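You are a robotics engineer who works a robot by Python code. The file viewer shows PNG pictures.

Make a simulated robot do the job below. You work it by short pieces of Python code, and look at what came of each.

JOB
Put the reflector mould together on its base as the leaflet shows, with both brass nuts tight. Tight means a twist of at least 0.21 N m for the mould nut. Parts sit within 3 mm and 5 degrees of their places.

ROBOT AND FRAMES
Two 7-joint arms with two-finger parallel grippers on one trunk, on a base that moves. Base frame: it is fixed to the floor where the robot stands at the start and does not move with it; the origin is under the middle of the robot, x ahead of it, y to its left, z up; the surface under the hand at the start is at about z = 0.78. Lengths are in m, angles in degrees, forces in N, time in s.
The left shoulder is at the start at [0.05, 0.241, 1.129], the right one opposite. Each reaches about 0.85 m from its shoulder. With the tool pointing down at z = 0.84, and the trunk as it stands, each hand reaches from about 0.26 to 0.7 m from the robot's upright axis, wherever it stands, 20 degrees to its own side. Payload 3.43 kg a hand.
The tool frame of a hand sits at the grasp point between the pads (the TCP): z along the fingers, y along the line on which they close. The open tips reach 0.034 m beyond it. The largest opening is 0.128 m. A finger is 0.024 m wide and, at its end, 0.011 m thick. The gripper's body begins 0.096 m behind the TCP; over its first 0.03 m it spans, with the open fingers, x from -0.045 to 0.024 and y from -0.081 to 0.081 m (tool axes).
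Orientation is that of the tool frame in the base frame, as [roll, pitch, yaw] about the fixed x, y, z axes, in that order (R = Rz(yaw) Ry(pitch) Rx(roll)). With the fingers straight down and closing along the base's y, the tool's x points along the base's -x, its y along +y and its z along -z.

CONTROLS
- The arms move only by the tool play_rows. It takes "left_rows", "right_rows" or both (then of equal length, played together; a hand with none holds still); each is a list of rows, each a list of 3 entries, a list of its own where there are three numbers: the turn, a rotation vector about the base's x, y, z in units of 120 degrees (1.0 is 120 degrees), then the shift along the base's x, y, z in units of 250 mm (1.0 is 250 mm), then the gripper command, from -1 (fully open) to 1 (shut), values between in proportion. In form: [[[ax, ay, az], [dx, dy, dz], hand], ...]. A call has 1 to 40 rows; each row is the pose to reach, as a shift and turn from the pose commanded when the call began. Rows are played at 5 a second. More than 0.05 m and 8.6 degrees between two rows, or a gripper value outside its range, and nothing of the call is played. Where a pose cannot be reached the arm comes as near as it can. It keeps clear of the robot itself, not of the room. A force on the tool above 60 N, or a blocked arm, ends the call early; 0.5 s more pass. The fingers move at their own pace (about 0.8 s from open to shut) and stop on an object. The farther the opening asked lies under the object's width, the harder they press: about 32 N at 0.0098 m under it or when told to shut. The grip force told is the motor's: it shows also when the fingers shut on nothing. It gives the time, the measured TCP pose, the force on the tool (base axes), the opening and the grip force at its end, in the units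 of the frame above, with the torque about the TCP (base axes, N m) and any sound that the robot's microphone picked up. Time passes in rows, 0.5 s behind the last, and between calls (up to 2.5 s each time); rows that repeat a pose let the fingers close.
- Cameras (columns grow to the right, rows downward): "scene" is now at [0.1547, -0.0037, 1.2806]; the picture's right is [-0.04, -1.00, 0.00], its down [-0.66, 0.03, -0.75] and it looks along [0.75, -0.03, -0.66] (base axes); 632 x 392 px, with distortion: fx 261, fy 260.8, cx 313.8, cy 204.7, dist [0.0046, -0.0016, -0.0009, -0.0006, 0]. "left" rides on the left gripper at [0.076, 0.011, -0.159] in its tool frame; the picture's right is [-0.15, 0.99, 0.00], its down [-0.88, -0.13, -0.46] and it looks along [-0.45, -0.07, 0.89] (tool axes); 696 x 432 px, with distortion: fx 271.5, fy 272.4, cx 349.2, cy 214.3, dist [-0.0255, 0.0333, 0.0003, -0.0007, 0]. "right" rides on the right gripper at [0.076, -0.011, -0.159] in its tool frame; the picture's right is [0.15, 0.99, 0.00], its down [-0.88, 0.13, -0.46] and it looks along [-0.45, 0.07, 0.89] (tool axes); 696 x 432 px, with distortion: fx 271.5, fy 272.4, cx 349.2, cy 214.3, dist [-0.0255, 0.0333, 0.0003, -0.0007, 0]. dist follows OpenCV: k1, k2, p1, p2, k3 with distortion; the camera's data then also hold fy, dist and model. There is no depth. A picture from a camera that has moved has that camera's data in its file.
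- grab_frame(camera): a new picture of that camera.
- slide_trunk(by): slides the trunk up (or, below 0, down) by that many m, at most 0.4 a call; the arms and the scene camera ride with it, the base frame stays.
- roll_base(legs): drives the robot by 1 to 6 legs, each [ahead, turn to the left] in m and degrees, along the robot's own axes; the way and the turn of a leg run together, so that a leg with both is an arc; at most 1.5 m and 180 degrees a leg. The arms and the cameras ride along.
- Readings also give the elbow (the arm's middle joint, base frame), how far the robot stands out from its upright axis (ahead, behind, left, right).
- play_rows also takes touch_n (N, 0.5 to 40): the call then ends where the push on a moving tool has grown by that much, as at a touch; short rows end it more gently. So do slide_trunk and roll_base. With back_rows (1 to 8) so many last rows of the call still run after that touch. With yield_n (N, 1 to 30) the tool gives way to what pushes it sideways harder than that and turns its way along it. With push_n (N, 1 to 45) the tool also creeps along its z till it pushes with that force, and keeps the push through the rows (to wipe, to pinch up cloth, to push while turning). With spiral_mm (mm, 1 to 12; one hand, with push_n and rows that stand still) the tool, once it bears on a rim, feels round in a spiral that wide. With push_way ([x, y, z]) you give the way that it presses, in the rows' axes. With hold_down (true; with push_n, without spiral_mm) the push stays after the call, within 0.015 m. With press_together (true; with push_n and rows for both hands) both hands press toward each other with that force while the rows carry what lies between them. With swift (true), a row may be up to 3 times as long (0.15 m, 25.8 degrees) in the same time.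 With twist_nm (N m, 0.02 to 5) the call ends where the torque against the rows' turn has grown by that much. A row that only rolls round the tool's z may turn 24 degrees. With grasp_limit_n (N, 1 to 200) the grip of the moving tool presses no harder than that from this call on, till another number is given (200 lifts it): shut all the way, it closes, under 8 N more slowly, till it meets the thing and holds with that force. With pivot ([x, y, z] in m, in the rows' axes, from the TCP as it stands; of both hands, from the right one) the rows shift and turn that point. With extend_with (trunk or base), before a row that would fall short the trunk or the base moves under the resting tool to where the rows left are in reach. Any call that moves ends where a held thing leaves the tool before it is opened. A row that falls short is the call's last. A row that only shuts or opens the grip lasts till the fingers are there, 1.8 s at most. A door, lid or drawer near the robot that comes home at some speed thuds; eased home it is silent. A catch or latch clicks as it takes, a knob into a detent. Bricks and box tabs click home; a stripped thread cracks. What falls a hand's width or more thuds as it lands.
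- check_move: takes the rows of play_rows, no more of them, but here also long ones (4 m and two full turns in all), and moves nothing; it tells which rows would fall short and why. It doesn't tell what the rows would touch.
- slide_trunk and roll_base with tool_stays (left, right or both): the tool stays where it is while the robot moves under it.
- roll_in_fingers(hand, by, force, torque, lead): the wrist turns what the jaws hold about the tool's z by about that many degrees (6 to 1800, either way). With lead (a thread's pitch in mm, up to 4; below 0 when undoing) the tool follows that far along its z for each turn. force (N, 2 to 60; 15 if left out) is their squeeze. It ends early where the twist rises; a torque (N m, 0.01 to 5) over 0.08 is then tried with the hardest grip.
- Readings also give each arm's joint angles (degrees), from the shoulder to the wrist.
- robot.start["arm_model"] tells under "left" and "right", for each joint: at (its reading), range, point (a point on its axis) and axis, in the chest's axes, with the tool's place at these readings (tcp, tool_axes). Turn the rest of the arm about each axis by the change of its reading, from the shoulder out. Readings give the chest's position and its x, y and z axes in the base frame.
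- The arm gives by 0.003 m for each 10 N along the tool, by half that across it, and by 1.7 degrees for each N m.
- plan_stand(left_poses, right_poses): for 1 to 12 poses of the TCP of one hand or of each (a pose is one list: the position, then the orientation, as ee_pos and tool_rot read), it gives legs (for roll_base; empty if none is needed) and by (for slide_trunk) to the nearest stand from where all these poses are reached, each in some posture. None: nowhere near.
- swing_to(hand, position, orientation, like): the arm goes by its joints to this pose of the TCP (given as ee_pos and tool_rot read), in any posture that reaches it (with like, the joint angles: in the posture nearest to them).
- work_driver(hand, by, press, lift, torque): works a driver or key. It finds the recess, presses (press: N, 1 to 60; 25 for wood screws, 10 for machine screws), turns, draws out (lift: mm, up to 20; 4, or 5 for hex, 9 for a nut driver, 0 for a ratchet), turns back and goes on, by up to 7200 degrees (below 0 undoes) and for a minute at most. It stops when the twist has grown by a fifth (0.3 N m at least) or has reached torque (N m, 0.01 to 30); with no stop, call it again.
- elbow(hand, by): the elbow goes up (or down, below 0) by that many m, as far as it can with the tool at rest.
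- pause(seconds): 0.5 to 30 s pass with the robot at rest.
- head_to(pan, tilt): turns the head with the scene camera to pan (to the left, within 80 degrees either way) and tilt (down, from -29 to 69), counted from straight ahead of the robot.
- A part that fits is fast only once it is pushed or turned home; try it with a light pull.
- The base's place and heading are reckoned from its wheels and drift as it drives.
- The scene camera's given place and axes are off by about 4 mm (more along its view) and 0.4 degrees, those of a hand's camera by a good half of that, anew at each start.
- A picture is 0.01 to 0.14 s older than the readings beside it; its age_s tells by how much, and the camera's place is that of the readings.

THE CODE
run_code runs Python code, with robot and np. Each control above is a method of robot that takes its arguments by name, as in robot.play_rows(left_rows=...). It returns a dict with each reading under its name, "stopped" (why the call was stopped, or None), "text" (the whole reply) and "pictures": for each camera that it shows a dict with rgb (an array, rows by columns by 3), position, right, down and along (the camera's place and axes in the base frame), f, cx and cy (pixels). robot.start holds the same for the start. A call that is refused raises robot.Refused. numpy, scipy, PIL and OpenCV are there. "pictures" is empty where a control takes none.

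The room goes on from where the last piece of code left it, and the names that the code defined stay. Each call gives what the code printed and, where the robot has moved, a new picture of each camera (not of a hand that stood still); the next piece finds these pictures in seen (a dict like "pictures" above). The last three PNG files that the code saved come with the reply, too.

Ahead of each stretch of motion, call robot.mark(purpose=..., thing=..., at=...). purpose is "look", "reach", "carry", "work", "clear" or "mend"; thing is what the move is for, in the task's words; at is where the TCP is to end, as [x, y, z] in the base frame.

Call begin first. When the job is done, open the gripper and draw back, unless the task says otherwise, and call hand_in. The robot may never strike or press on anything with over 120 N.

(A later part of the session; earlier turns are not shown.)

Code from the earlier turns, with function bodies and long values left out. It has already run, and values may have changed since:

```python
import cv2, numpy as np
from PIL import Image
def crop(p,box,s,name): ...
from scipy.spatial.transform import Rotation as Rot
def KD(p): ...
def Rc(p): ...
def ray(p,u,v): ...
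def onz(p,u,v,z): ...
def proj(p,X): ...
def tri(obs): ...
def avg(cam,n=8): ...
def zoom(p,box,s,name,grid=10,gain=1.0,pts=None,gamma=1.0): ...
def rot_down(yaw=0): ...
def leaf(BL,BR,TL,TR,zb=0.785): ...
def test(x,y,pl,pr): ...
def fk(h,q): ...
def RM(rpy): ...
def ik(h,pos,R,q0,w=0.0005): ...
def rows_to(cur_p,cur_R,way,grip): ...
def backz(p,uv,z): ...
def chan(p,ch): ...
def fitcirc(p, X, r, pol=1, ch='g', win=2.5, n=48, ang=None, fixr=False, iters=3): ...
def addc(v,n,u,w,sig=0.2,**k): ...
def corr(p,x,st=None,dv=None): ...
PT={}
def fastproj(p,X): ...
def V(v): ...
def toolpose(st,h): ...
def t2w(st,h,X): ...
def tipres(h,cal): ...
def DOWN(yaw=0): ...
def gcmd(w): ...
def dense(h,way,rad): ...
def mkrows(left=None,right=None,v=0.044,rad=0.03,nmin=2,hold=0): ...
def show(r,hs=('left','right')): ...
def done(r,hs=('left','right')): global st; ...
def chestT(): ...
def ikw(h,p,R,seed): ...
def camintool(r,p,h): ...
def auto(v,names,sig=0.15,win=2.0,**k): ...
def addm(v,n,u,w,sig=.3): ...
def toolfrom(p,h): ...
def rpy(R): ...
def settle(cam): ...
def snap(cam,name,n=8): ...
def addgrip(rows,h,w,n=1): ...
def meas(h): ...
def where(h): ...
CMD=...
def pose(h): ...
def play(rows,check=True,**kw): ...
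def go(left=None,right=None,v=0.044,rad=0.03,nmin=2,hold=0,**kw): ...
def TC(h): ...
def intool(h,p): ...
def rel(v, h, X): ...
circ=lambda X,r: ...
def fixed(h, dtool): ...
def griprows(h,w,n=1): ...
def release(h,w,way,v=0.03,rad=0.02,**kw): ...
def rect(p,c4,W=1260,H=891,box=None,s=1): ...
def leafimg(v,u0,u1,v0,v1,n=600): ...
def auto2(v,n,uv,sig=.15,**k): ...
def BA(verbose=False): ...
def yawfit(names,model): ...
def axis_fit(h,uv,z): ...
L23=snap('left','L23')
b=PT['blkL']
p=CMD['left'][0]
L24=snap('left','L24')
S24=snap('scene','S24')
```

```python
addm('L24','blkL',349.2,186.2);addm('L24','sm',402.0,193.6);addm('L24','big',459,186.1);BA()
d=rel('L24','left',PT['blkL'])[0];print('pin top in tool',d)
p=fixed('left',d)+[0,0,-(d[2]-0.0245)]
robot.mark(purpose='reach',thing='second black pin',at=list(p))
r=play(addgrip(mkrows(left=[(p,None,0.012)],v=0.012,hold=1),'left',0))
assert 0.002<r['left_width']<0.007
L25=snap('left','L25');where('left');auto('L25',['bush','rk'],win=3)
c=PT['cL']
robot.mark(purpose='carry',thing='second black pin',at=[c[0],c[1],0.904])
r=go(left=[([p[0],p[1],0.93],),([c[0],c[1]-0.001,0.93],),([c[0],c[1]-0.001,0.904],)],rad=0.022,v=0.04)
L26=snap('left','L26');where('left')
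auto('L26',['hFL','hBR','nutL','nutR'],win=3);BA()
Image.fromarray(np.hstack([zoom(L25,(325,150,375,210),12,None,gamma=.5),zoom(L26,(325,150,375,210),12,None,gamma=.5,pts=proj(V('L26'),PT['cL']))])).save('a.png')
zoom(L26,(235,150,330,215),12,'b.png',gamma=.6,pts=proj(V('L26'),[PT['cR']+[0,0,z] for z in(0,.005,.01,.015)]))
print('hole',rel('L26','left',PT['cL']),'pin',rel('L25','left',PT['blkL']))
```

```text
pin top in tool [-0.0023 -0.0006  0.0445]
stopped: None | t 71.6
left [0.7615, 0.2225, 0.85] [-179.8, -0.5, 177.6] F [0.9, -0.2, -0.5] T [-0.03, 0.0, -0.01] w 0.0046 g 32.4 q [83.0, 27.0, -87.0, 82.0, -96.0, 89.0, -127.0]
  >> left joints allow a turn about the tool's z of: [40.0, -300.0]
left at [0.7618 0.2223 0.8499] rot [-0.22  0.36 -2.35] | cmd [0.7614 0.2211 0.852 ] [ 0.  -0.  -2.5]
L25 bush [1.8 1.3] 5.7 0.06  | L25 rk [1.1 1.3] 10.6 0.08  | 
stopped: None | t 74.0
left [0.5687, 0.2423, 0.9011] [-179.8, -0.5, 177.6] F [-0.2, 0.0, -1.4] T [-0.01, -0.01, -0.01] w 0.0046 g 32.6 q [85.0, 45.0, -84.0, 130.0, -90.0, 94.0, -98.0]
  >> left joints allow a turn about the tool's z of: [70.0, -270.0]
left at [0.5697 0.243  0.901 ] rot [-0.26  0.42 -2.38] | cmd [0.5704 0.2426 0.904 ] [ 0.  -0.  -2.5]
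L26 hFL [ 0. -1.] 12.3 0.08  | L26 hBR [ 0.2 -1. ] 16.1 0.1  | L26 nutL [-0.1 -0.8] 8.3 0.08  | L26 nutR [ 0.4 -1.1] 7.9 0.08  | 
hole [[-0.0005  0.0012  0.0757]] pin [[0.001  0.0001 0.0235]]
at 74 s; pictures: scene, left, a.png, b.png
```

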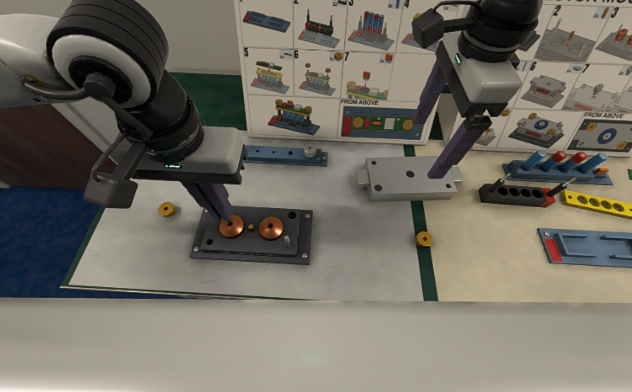

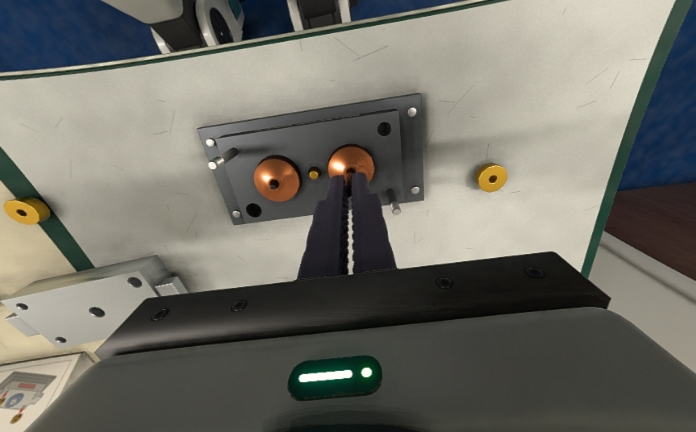

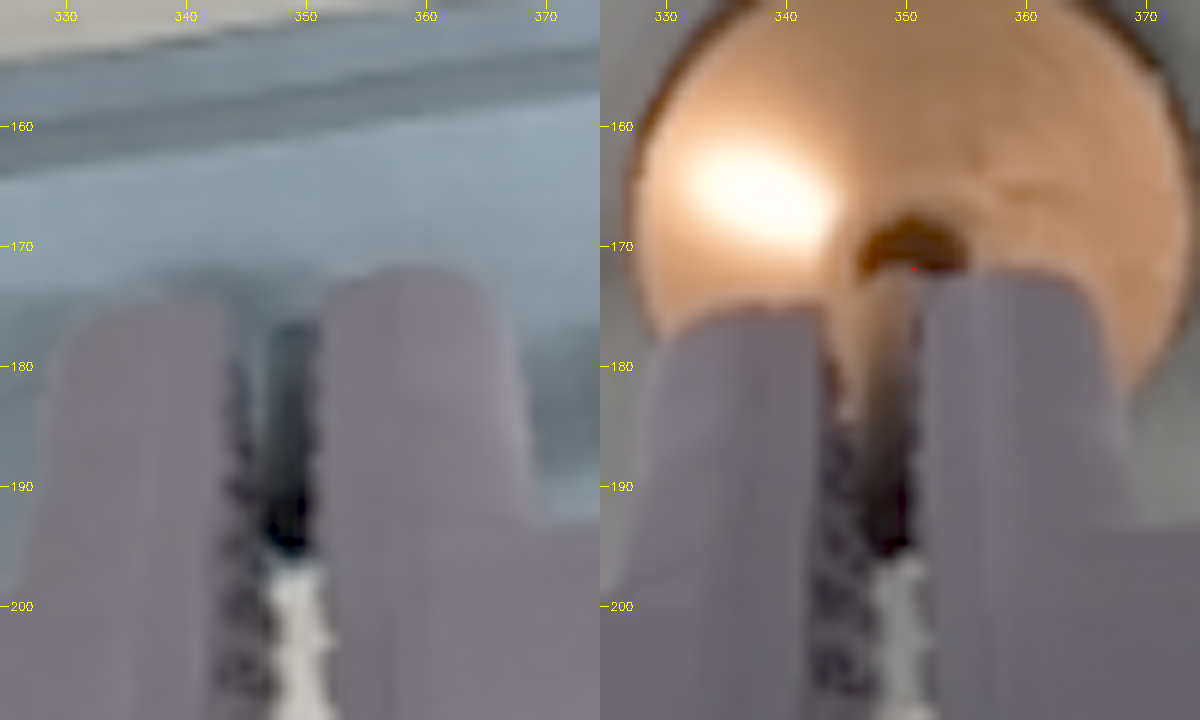

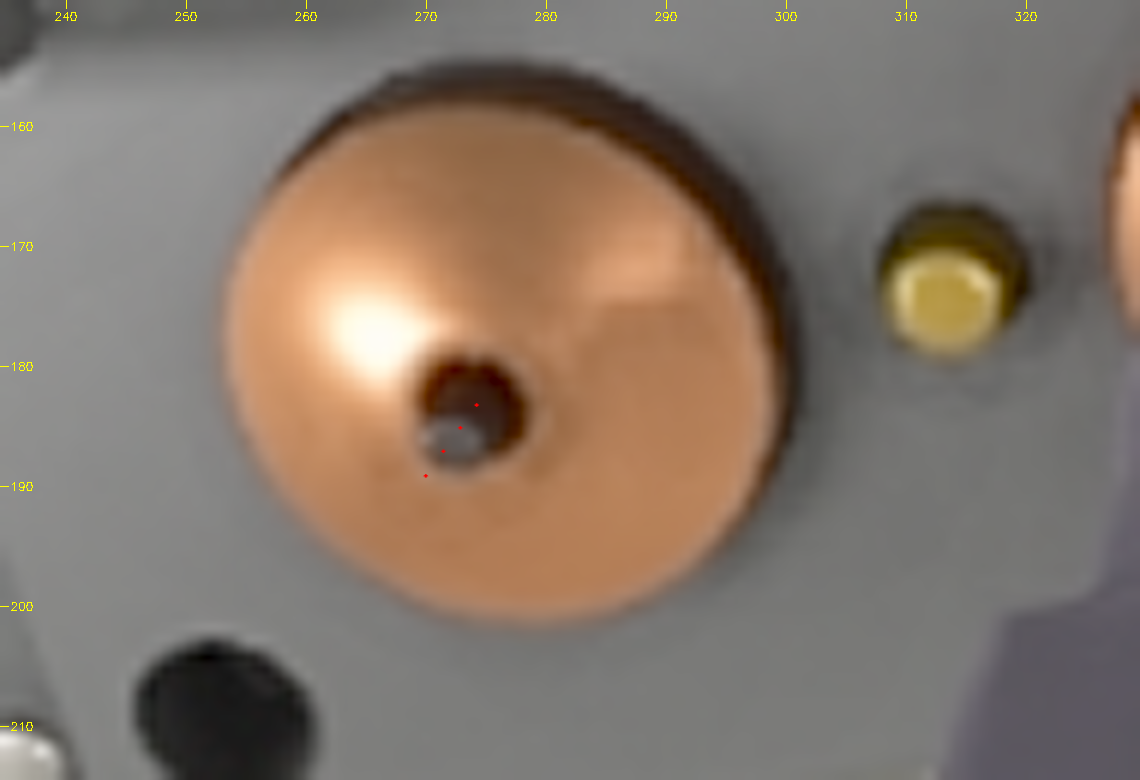

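```python
p=fixed('left',[-0.001,0.0011])
robot.mark(purpose='carry',thing='second black pin',at=list(p+[0,0,-0.038]))
r=go(left=[(p+[0,0,-0.003],),(p+[0,0,-0.038],)],v=0.005,rad=0.001,touch_n=5)
L27=snap('left','L27');where('left');auto('L27',['hFL','hBR','nutL','nutR'],win=3);BA()
print('hole',rel('L27','left',PT['cL']))
zoom(L27,(310,150,390,220),12,'a.png',gamma=.6)
```

```text
stopped: None | t 76.5
left [0.5711, 0.2446, 0.8626] [-179.8, -0.5, 177.6] F [0.2, -0.8, -0.5] T [-0.02, 0.04, 0.02] w 0.0046 g 31.7 q [82.0, 45.0, -88.0, 129.0, -96.0, 90.0, -99.0]
  >> left joints allow a turn about the tool's z of: [70.0, -270.0]
left at [0.5707 0.2449 0.8645] rot [-0.27  0.47 -2.39] | cmd [0.5714 0.2437 0.866 ] [ 0.  -0.  -2.5]
L27 hFL [ 0.7 -1.1] 12.3 0.09  | L27 hBR [ 0.2 -0.8] 16.2 0.11  | L27 nutL [ 0.9 -0.7] 8.3 0.11  | L27 nutR [0.9 2.3] 6.0 0.4 BAD | 
hole [[ 0.0007 -0.0005  0.0386]]
at 77 s; pictures: scene, left, a.png
```

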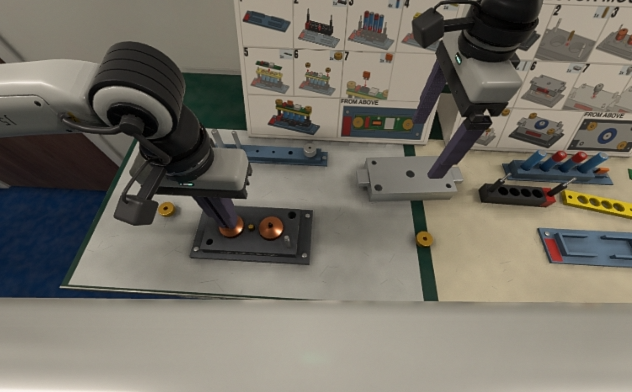

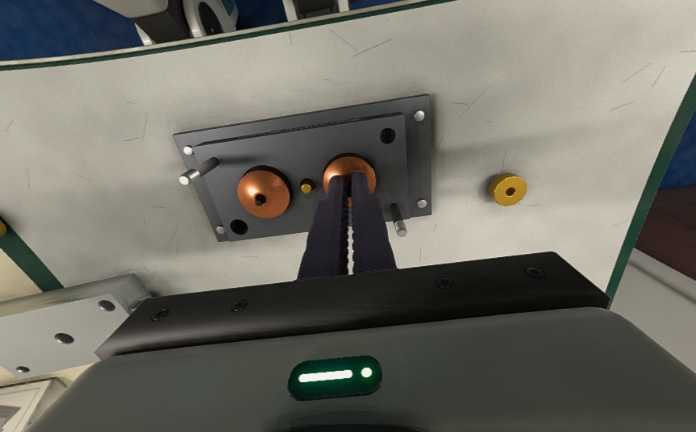

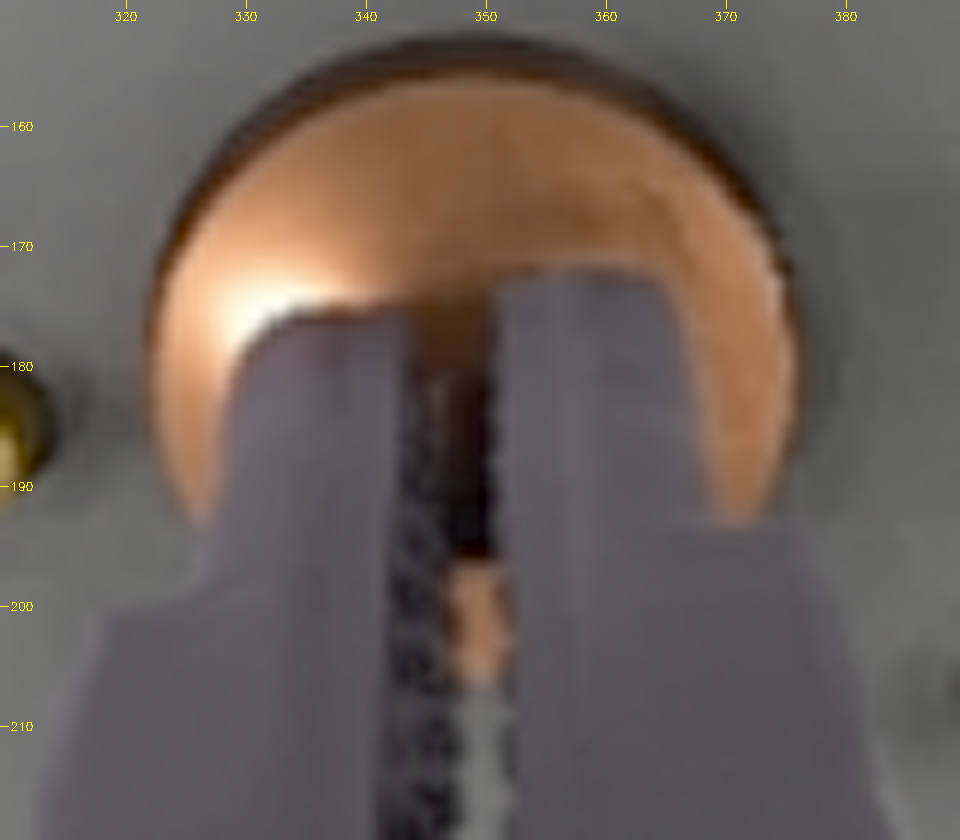

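```python
CMD['left']=(CMD['left'][0]+[0,0,-0.002],meas('left')[1])
b=PT['big'];p=CMD['left'][0]
robot.mark(purpose='reach',thing='thick guide pin',at=[b[0],b[1],0.90])
r=release('left',0.016,[([p[0],p[1],0.925],),([b[0],b[1],0.925],DOWN(-2.4),0.028),([b[0],b[1],0.90],)],v=0.04,rad=0.02)
L28=snap('left','L28');S28=snap('scene','S28');where('left');auto('L28',['bush','rk'],win=3);auto('S28',['hFL','hBR','nutR','nutL','uFL'])
zoom(L28,(280,130,420,240),9,'a.png',gamma=.7,pts=proj(V('L28'),[PT[n] for n in('sm','big')]))
zoom(S28,(210,200,300,250),14,'b.png',gamma=.6)
```

```text
stopped: None | t 79.8
left [0.762, 0.3008, 0.9003] [179.5, 0.5, 177.7] F [0.0, 0.7, -0.1] T [0.0, -0.04, -0.04] w 0.0284 g 0.1 q [87.0, 38.0, -85.0, 87.0, -93.0, 93.0, -134.0]
  >> left joints allow a turn about the tool's z of: [30.0, -300.0]
left at [0.7611 0.301  0.903 ] rot [ 0.38 -0.5  -2.39] | cmd [0.7627 0.3002 0.9   ] [ 0.  -0.  -2.4]
L28 bush [-1.8  0. ] 5.6 0.06  | L28 rk [-1.3 -0.1] 10.7 0.06  | 
S28 hFL [-0.1 -0.1] 11.6 0.12  | S28 hBR [-0. -0.] 15.4 0.07  | S28 nutR [-0.   0.1] 7.8 0.07  | S28 nutL [0.1 0. ] 7.6 0.05  | S28 uFL [-0.1  0.1] 15.3 0.11  |
at 80 s; pictures: scene, left, a.png, b.png
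```

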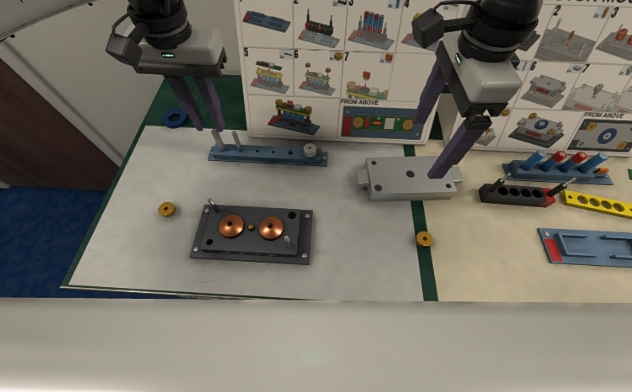

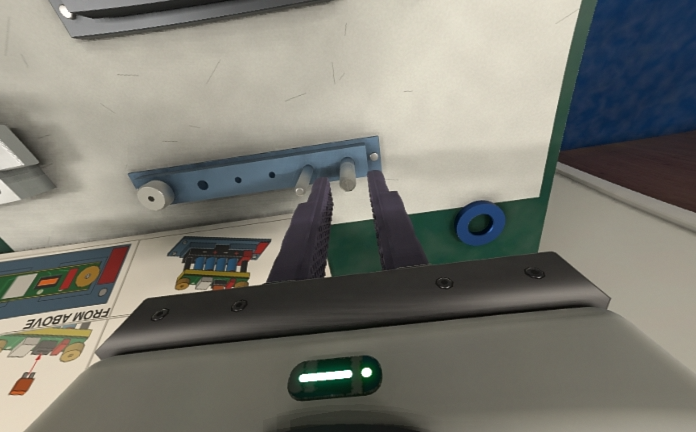

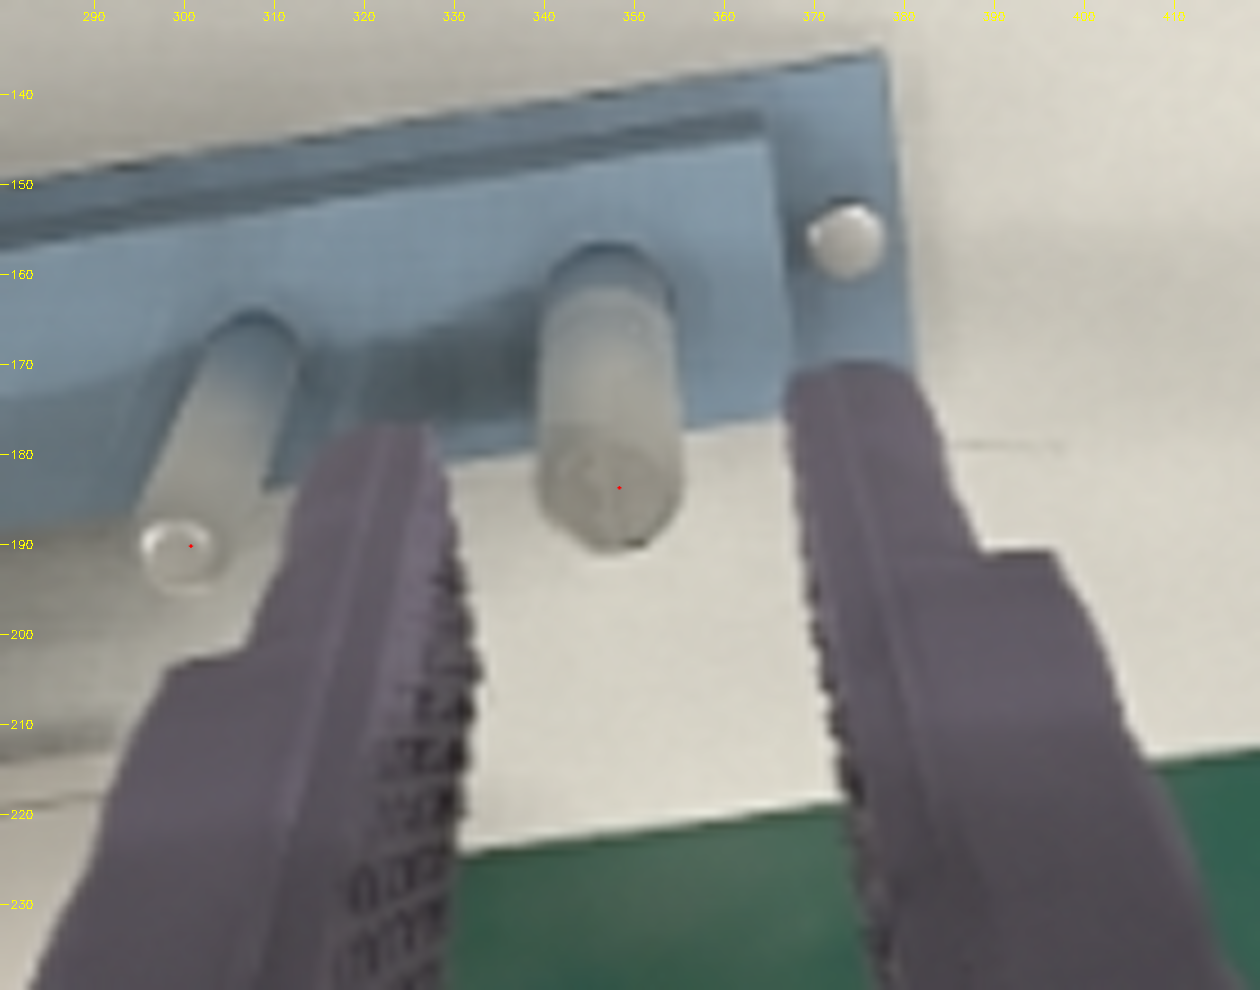

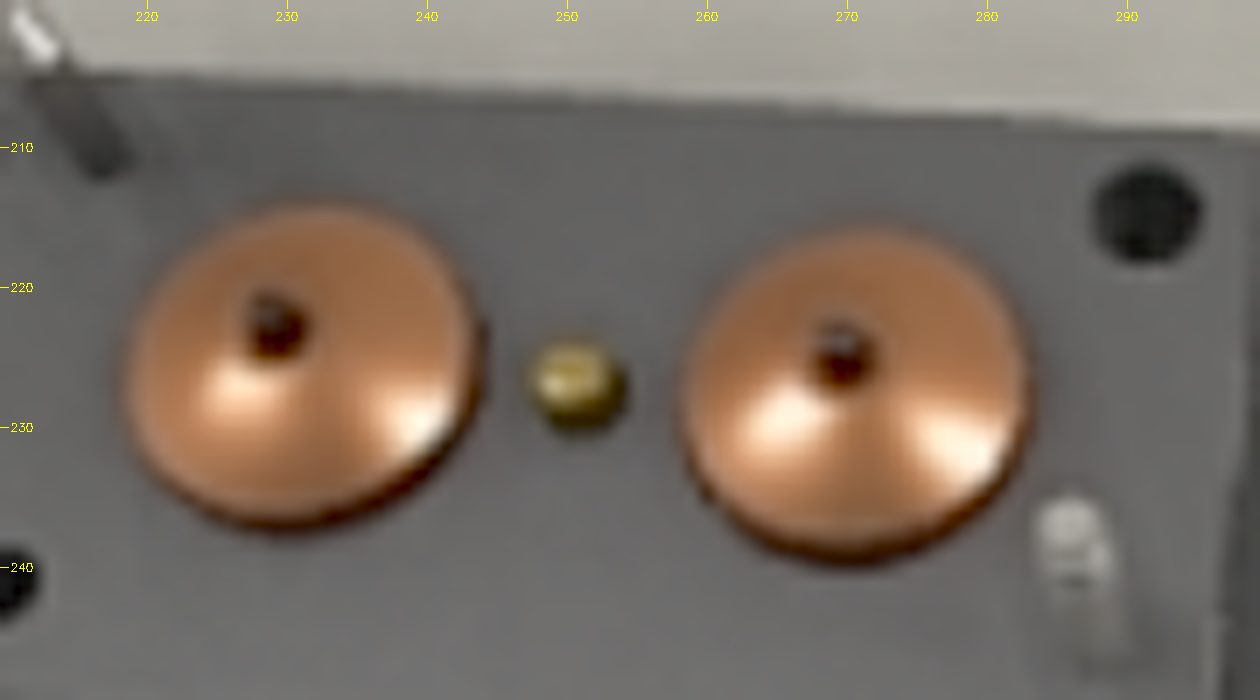

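```python
addm('L28','sm',299.5,190.7);addm('L28','big',347.3,183.7);BA()
d=rel('L28','left',PT['big'])[0];print('pin top in tool',d)
p=fixed('left',d)+[0,0,-(d[2]-0.011)]
Rl=Rot.from_rotvec(np.radians([-0.17,0.22,0])).as_matrix()@CMD['left'][1]
robot.mark(purpose='reach',thing='thick guide pin',at=list(p))
r=play(addgrip(mkrows(left=[(p,Rl,0.024)],v=0.016,hold=1),'left',0))
assert 0.010<r['left_width']<0.016
L29=snap('left','L29');where('left');auto('L29',['bush','rk'],win=3)
c=PT['hBR']
robot.mark(purpose='carry',thing='thick guide pin',at=[c[0],c[1],0.897])
r=go(left=[([p[0],p[1],0.935],),([c[0]+0.01,c[1]+0.01,0.935],),([c[0],c[1],0.92],),([c[0],c[1],0.897],)],rad=0.03,v=0.04)
L30=snap('left','L30');R30=snap('right','R30');S30=snap('scene','S30');where('left')
auto('L30',['hFL','nutL','nutR'],win=3);BA()
Image.fromarray(np.hstack([zoom(L29,(325,150,375,220),12,None,gamma=.7),zoom(L30,(325,150,375,220),12,None,gamma=.6,pts=proj(V('L30'),circ(PT['hBR'],.0081)))])).save('a.png')
print('hole',rel('L30','left',PT['hBR']),'pin',rel('L29','left',PT['big']),rel('L29','left',[*PT['big'][:2],0.788]))
```

```text
pin top in tool [-0.0009 -0.0019  0.0473]
stopped: None | t 81.7
left [0.7626, 0.2994, 0.865] [179.8, 0.0, 177.6] F [-0.1, 0.5, 0.4] T [0.03, 0.0, 0.0] w 0.0127 g 32.0 q [84.0, 37.0, -86.0, 86.0, -95.0, 90.0, -134.0]
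  >> left joints allow a turn about the tool's z of: [30.0, -310.0]
left at [0.7629 0.2994 0.8644] rot [ 0.17 -0.03 -2.42] | cmd [0.7635 0.2983 0.8637] [-0.17  0.22 -2.4 ]
L29 bush [ 0.2 -0.8] 5.8 0.07  | L29 rk [ 0.2 -0.7] 10.6 0.09  | 
stopped: None | t 84.4
left [0.5961, 0.1366, 0.8979] [179.9, 0.0, 177.6] F [-0.5, 0.3, 0.1] T [0.03, 0.01, -0.03] w 0.0127 g 31.8 q [87.0, 22.0, -86.0, 115.0, -91.0, 93.0, -91.0]
  >> left joints allow a turn about the tool's z of: [80.0, -260.0]
left at [0.5964 0.1362 0.8996] rot [ 0.04 -0.07 -2.39] | cmd [0.5971 0.1353 0.897 ] [-0.17  0.22 -2.4 ]
L30 hFL [0.  1.3] 12.3 0.09  | L30 nutL [0.1 1.3] 8.5 0.09  | L30 nutR [-1.4  1.1] 8.6 0.08  | 
hole [[-0.0014 -0.0014  0.0883]] pin [[0.0008 0.0009 0.0095]] [[0.0008 0.0008 0.0767]]
at 84 s; pictures: scene, left, a.png
```

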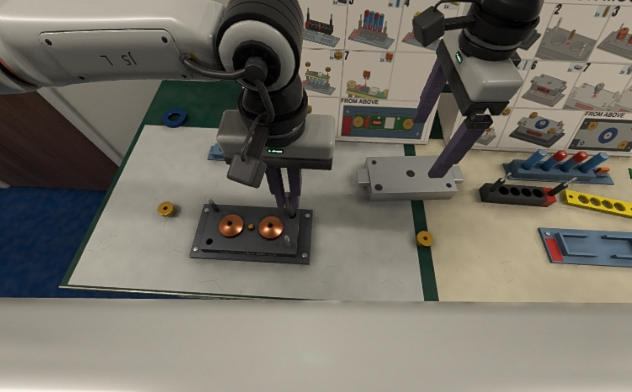

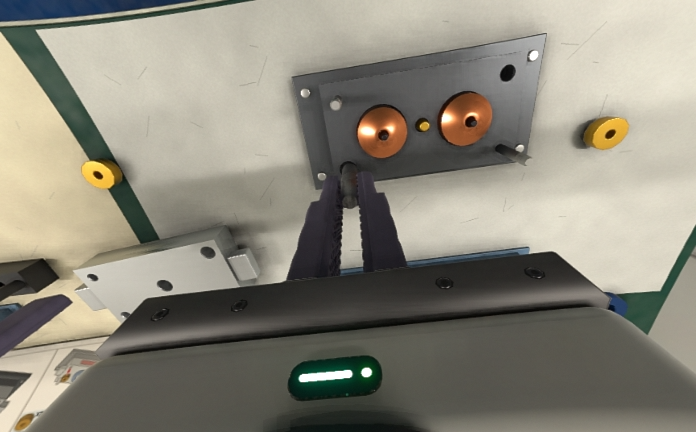

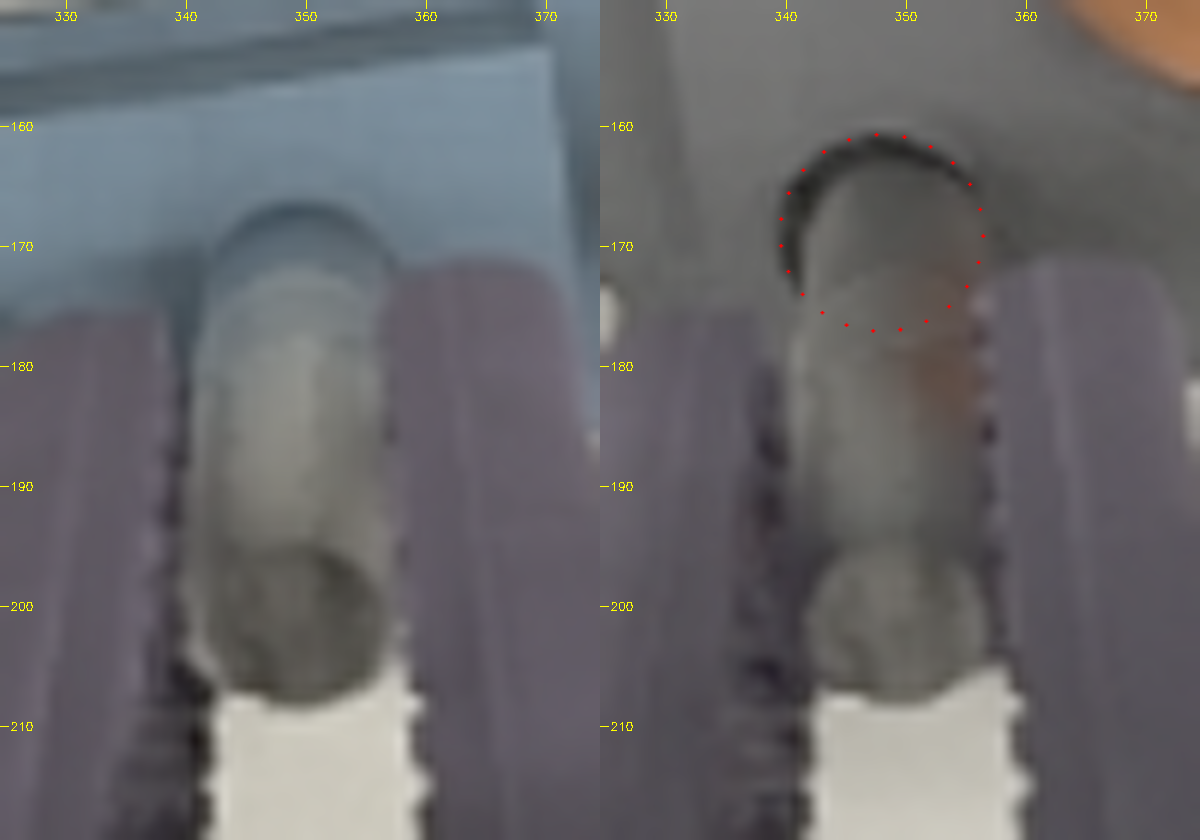

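```python
pin=axis_fit('left',(349.2,201.4),0.0095);print(pin)
d=rel('L30','left',PT['hBR'])[0]-[pin[0],0,0]
p=fixed('left',d)
robot.mark(purpose='carry',thing='thick guide pin',at=list(p+[0,0,-0.032]))
r=go(left=[(p+[0,0,-0.005],),(p+[0,0,-0.04],)],v=0.005,rad=0.001,touch_n=10)
L31=snap('left','L31');where('left');auto('L31',['hFL','nutL','nutR'],win=3);BA()
print('hole',rel('L31','left',PT['hBR']))
zoom(L31,(310,150,390,220),12,'a.png',gamma=.6)
```

```text
[ 0.0001 -0.0002  0.0095]
stopped: stopped in row 10 (left hand): the force on the tool changed by as much as was asked; the commanded pose now lies on the row's line, as far along as the tool got | t 86.8
left [0.5976, 0.134, 0.87] [179.4, -0.1, 177.5] F [-0.7, 1.6, 0.9] T [0.05, 0.0, 0.01] w 0.0127 g 31.8 q [85.0, 22.0, -89.0, 114.0, -95.0, 92.0, -91.0]
  >> left joints allow a turn about the tool's z of: [80.0, -270.0]
  >> stopped in row 10 (left hand): the force on the tool changed by as much as was asked; the commanded pose now lies on the row's line, as far along as the tool got
left at [0.597  0.1366 0.8702] rot [ 0.56  0.03 -2.39] | cmd [0.597  0.1366 0.8702] [ 0.56  0.03 -2.39]
L31 hFL [ 3.2 -1.9] 12.3 0.06  | L31 nutL [ 3.4 -1.5] 8.4 0.07  | L31 nutR [ 2.5 -1.4] 8.4 0.09  | 
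hole [[0.0006 0.0002 0.0606]]
at 87 s; pictures: scene, left, a.png
```

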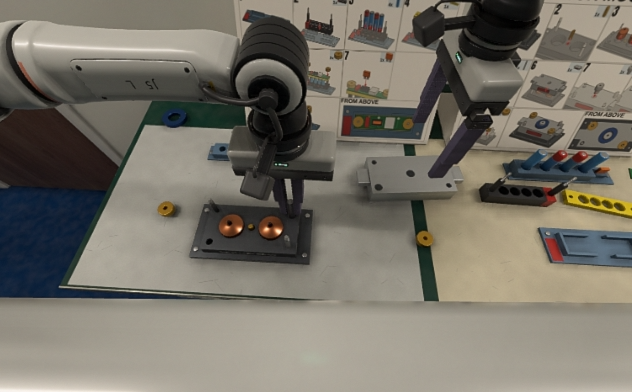

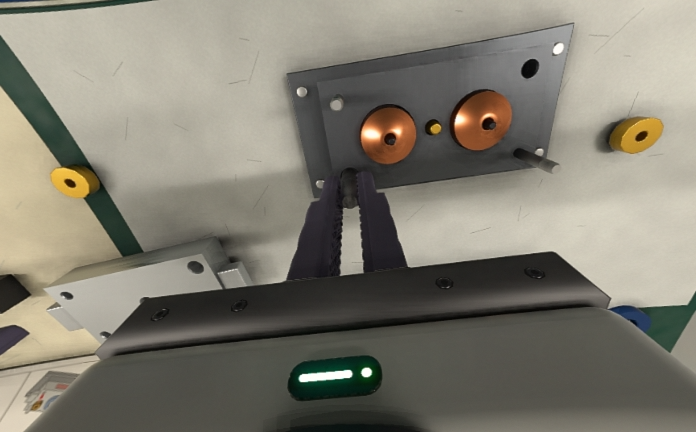

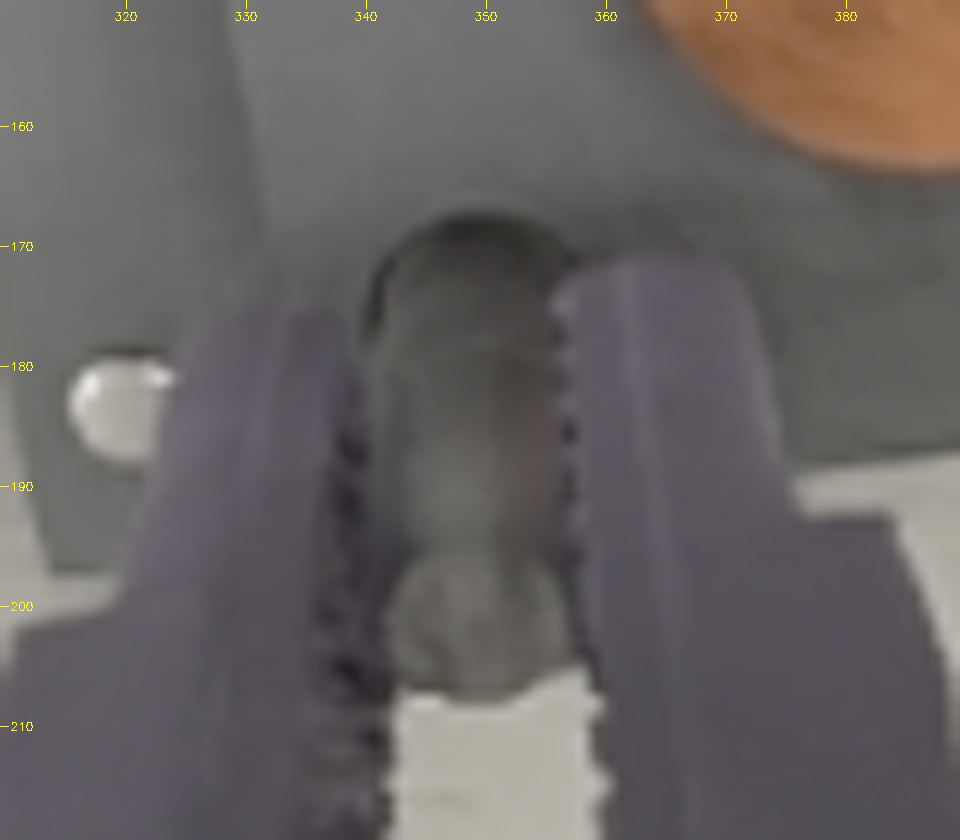

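```python
CMD['left']=(np.array([0.5974,0.1351,0.870]),Rot.from_rotvec(np.radians([0.3,0.1,0])).as_matrix()@DOWN(-2.4))
b=PT['sm'];p=CMD['left'][0]
robot.mark(purpose='reach',thing='thin guide pin',at=[b[0],b[1],0.90])
r=release('left',0.024,[([p[0],p[1],0.93],),([b[0],b[1],0.93],DOWN(-2.4),0.024),([b[0],b[1],0.90],)],v=0.04,rad=0.02)
L32=snap('left','L32');S32=snap('scene','S32');where('left');auto('L32',['bush','rk'],win=3);auto('S32',['hFL','nutR','nutL','uFL'])
zoom(L32,(280,130,420,240),9,'a.png',gamma=.7,pts=proj(V('L32'),[PT[n] for n in('sm',)]))
zoom(S32,(200,185,310,255),12,'b.png',gamma=.6)
```

```text
stopped: None | t 89.6
left [0.7622, 0.2604, 0.8998] [-179.7, 0.2, 177.6] F [-0.6, 0.2, 0.4] T [-0.02, -0.02, -0.02] w 0.024 g 0.0 q [87.0, 32.0, -84.0, 85.0, -93.0, 94.0, -130.0]
  >> left joints allow a turn about the tool's z of: [40.0, -300.0]
left at [0.7619 0.2605 0.9013] rot [-0.16 -0.18 -2.48] | cmd [0.7609 0.2601 0.9   ] [-0.  -0.  -2.4]
L32 bush [ 0.1 -0.8] 5.6 0.06  | L32 rk [ 0.2 -0.8] 10.5 0.06  | 
S32 hFL [ 0. -0.] 11.7 0.11  | S32 nutR [-0. -0.] 7.6 0.08  | S32 nutL [-0.1 -0. ] 7.7 0.13  | S32 uFL [-0. -0.] 15.4 0.1  |
at 90 s; pictures: scene, left, a.png, b.png
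```

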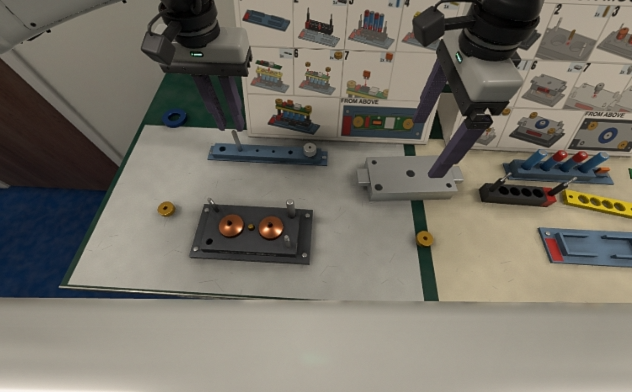

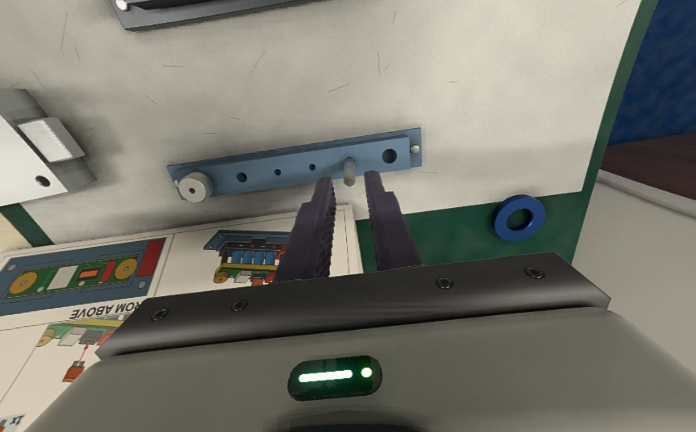

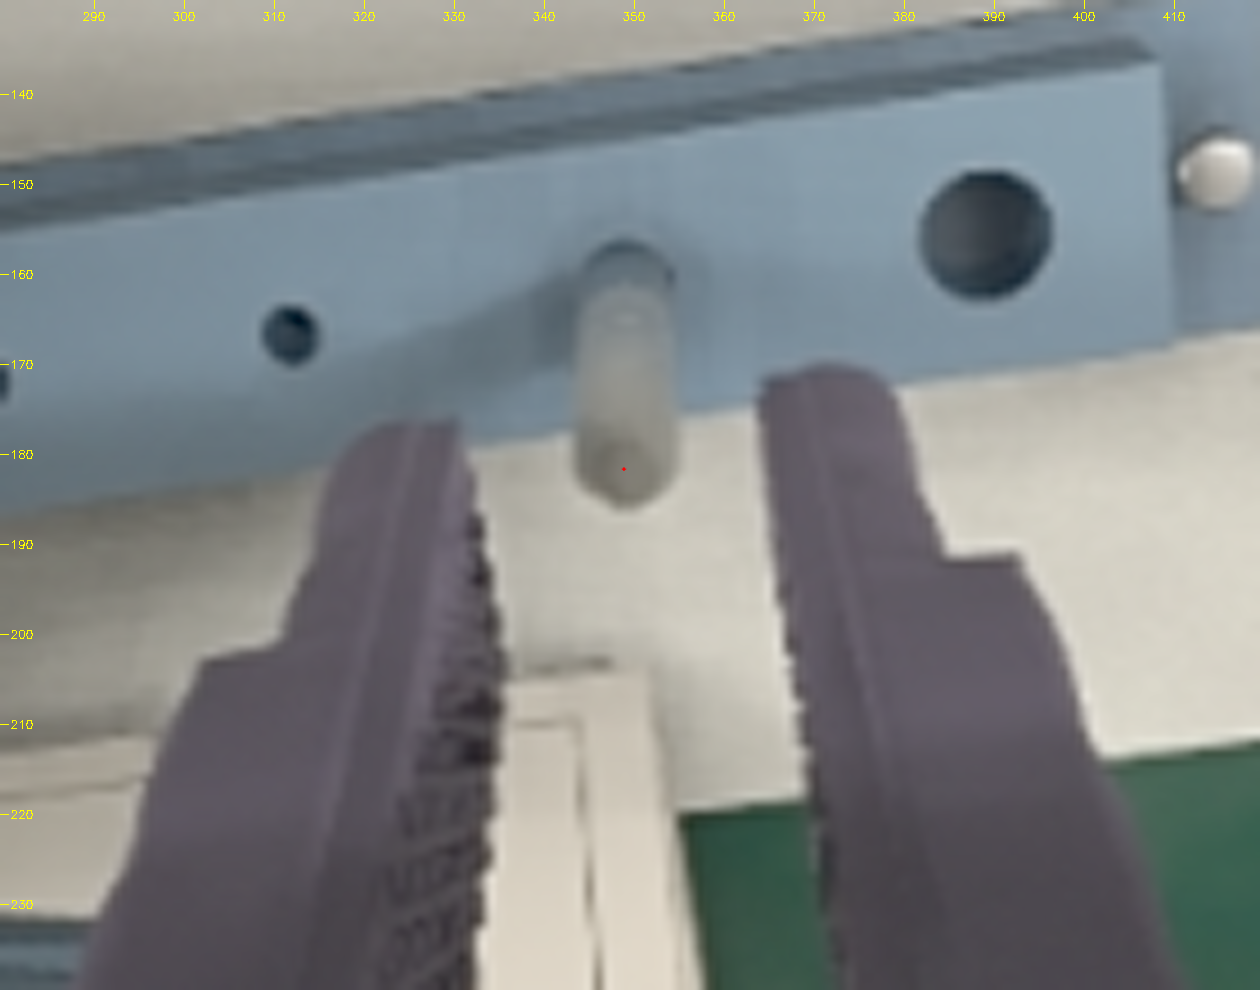

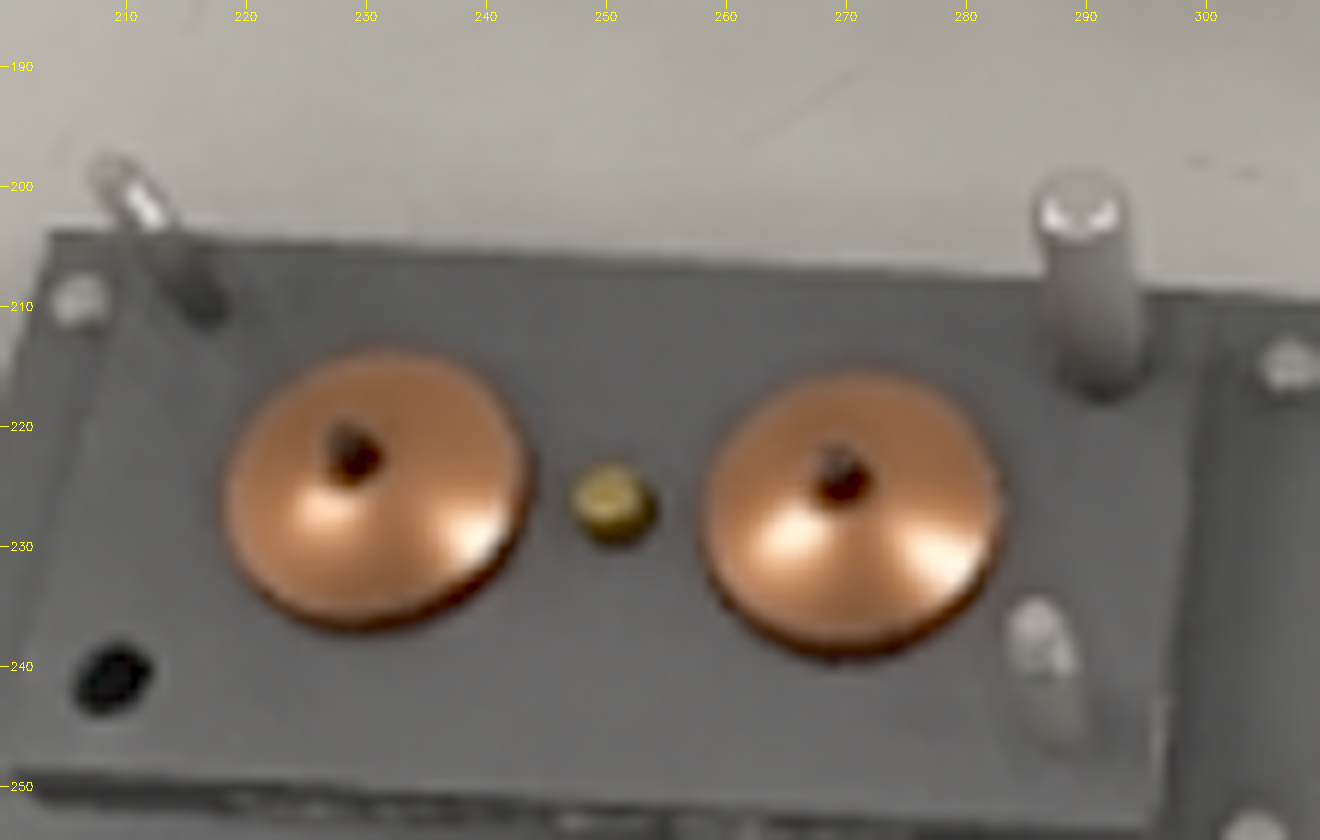

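```python
addm('L32','sm',349.2,181.6);BA()
d=rel('L32','left',PT['sm'])[0];print('pin top in tool',d)
p=fixed('left',d)+[0,0,-(d[2]-0.011)]
robot.mark(purpose='reach',thing='thin guide pin',at=list(p))
r=play(addgrip(mkrows(left=[(p,None,0.02)],v=0.016,hold=1),'left',0))
assert 0.007<r['left_width']<0.012
L33=snap('left','L33');where('left');auto('L33',['bush','rk'],win=3)
c=PT['hFL']
robot.mark(purpose='carry',thing='thin guide pin',at=[c[0],c[1],0.897])
r=go(left=[([p[0],p[1],0.955],),([c[0],c[1],0.955],),([c[0],c[1],0.897],)],rad=0.03,v=0.04)
L34=snap('left','L34');where('left')
auto('L34',['nutL','nutR'],win=3);BA()
Image.fromarray(np.hstack([zoom(L33,(325,150,375,220),12,None,gamma=.7),zoom(L34,(325,150,375,220),12,None,gamma=.6,pts=proj(V('L34'),circ(PT['hFL'],.0061)))])).save('a.png')
zoom(L34,(180,120,440,260),5,'b.png',gamma=.6)
print('hole',rel('L34','left',PT['hFL']),'pin',rel('L33','left',PT['sm']),rel('L33','left',[*PT['sm'][:2],0.788]))
```

```text
pin top in tool [ 0.0014 -0.      0.0464]
stopped: None | t 91.7
left [0.7592, 0.2599, 0.8631] [180.0, -0.1, 177.6] F [-0.2, 1.7, -0.1] T [0.1, 0.01, 0.0] w 0.0088 g 32.2 q [84.0, 32.0, -86.0, 85.0, -95.0, 90.0, -130.0]
  >> left joints allow a turn about the tool's z of: [40.0, -300.0]
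left at [0.7609 0.2592 0.8644] rot [-0.02 -0.11 -2.37] | cmd [0.7596 0.2602 0.8646] [-0.  -0.  -2.4]
L33 bush [0.5 0.4] 5.7 0.06  | L33 rk [0.3 0.5] 10.5 0.09  | 
stopped: None | t 94.3
left [0.5412, 0.2798, 0.8968] [-179.9, 0.0, 177.4] F [0.5, -0.6, -1.0] T [-0.01, 0.02, 0.01] w 0.0088 g 31.9 q [85.0, 54.0, -84.0, 138.0, -91.0, 94.0, -100.0]
  >> left joints allow a turn about the tool's z of: [70.0, -270.0]
left at [0.5428 0.2794 0.8973] rot [-0.14 -0.13 -2.46] | cmd [0.5409 0.2799 0.897 ] [-0.  -0.  -2.4]
L34 nutL [-0.3  0.7] 8.3 0.1  | L34 nutR [-0.2  0.9] 8.4 0.22  | 
hole [[0.0014 0.0003 0.0872]] pin [[-0.0004  0.0011  0.0097]] [[-0.0003  0.0011  0.0765]]
at 94 s; pictures: scene, left, a.png, b.png
```

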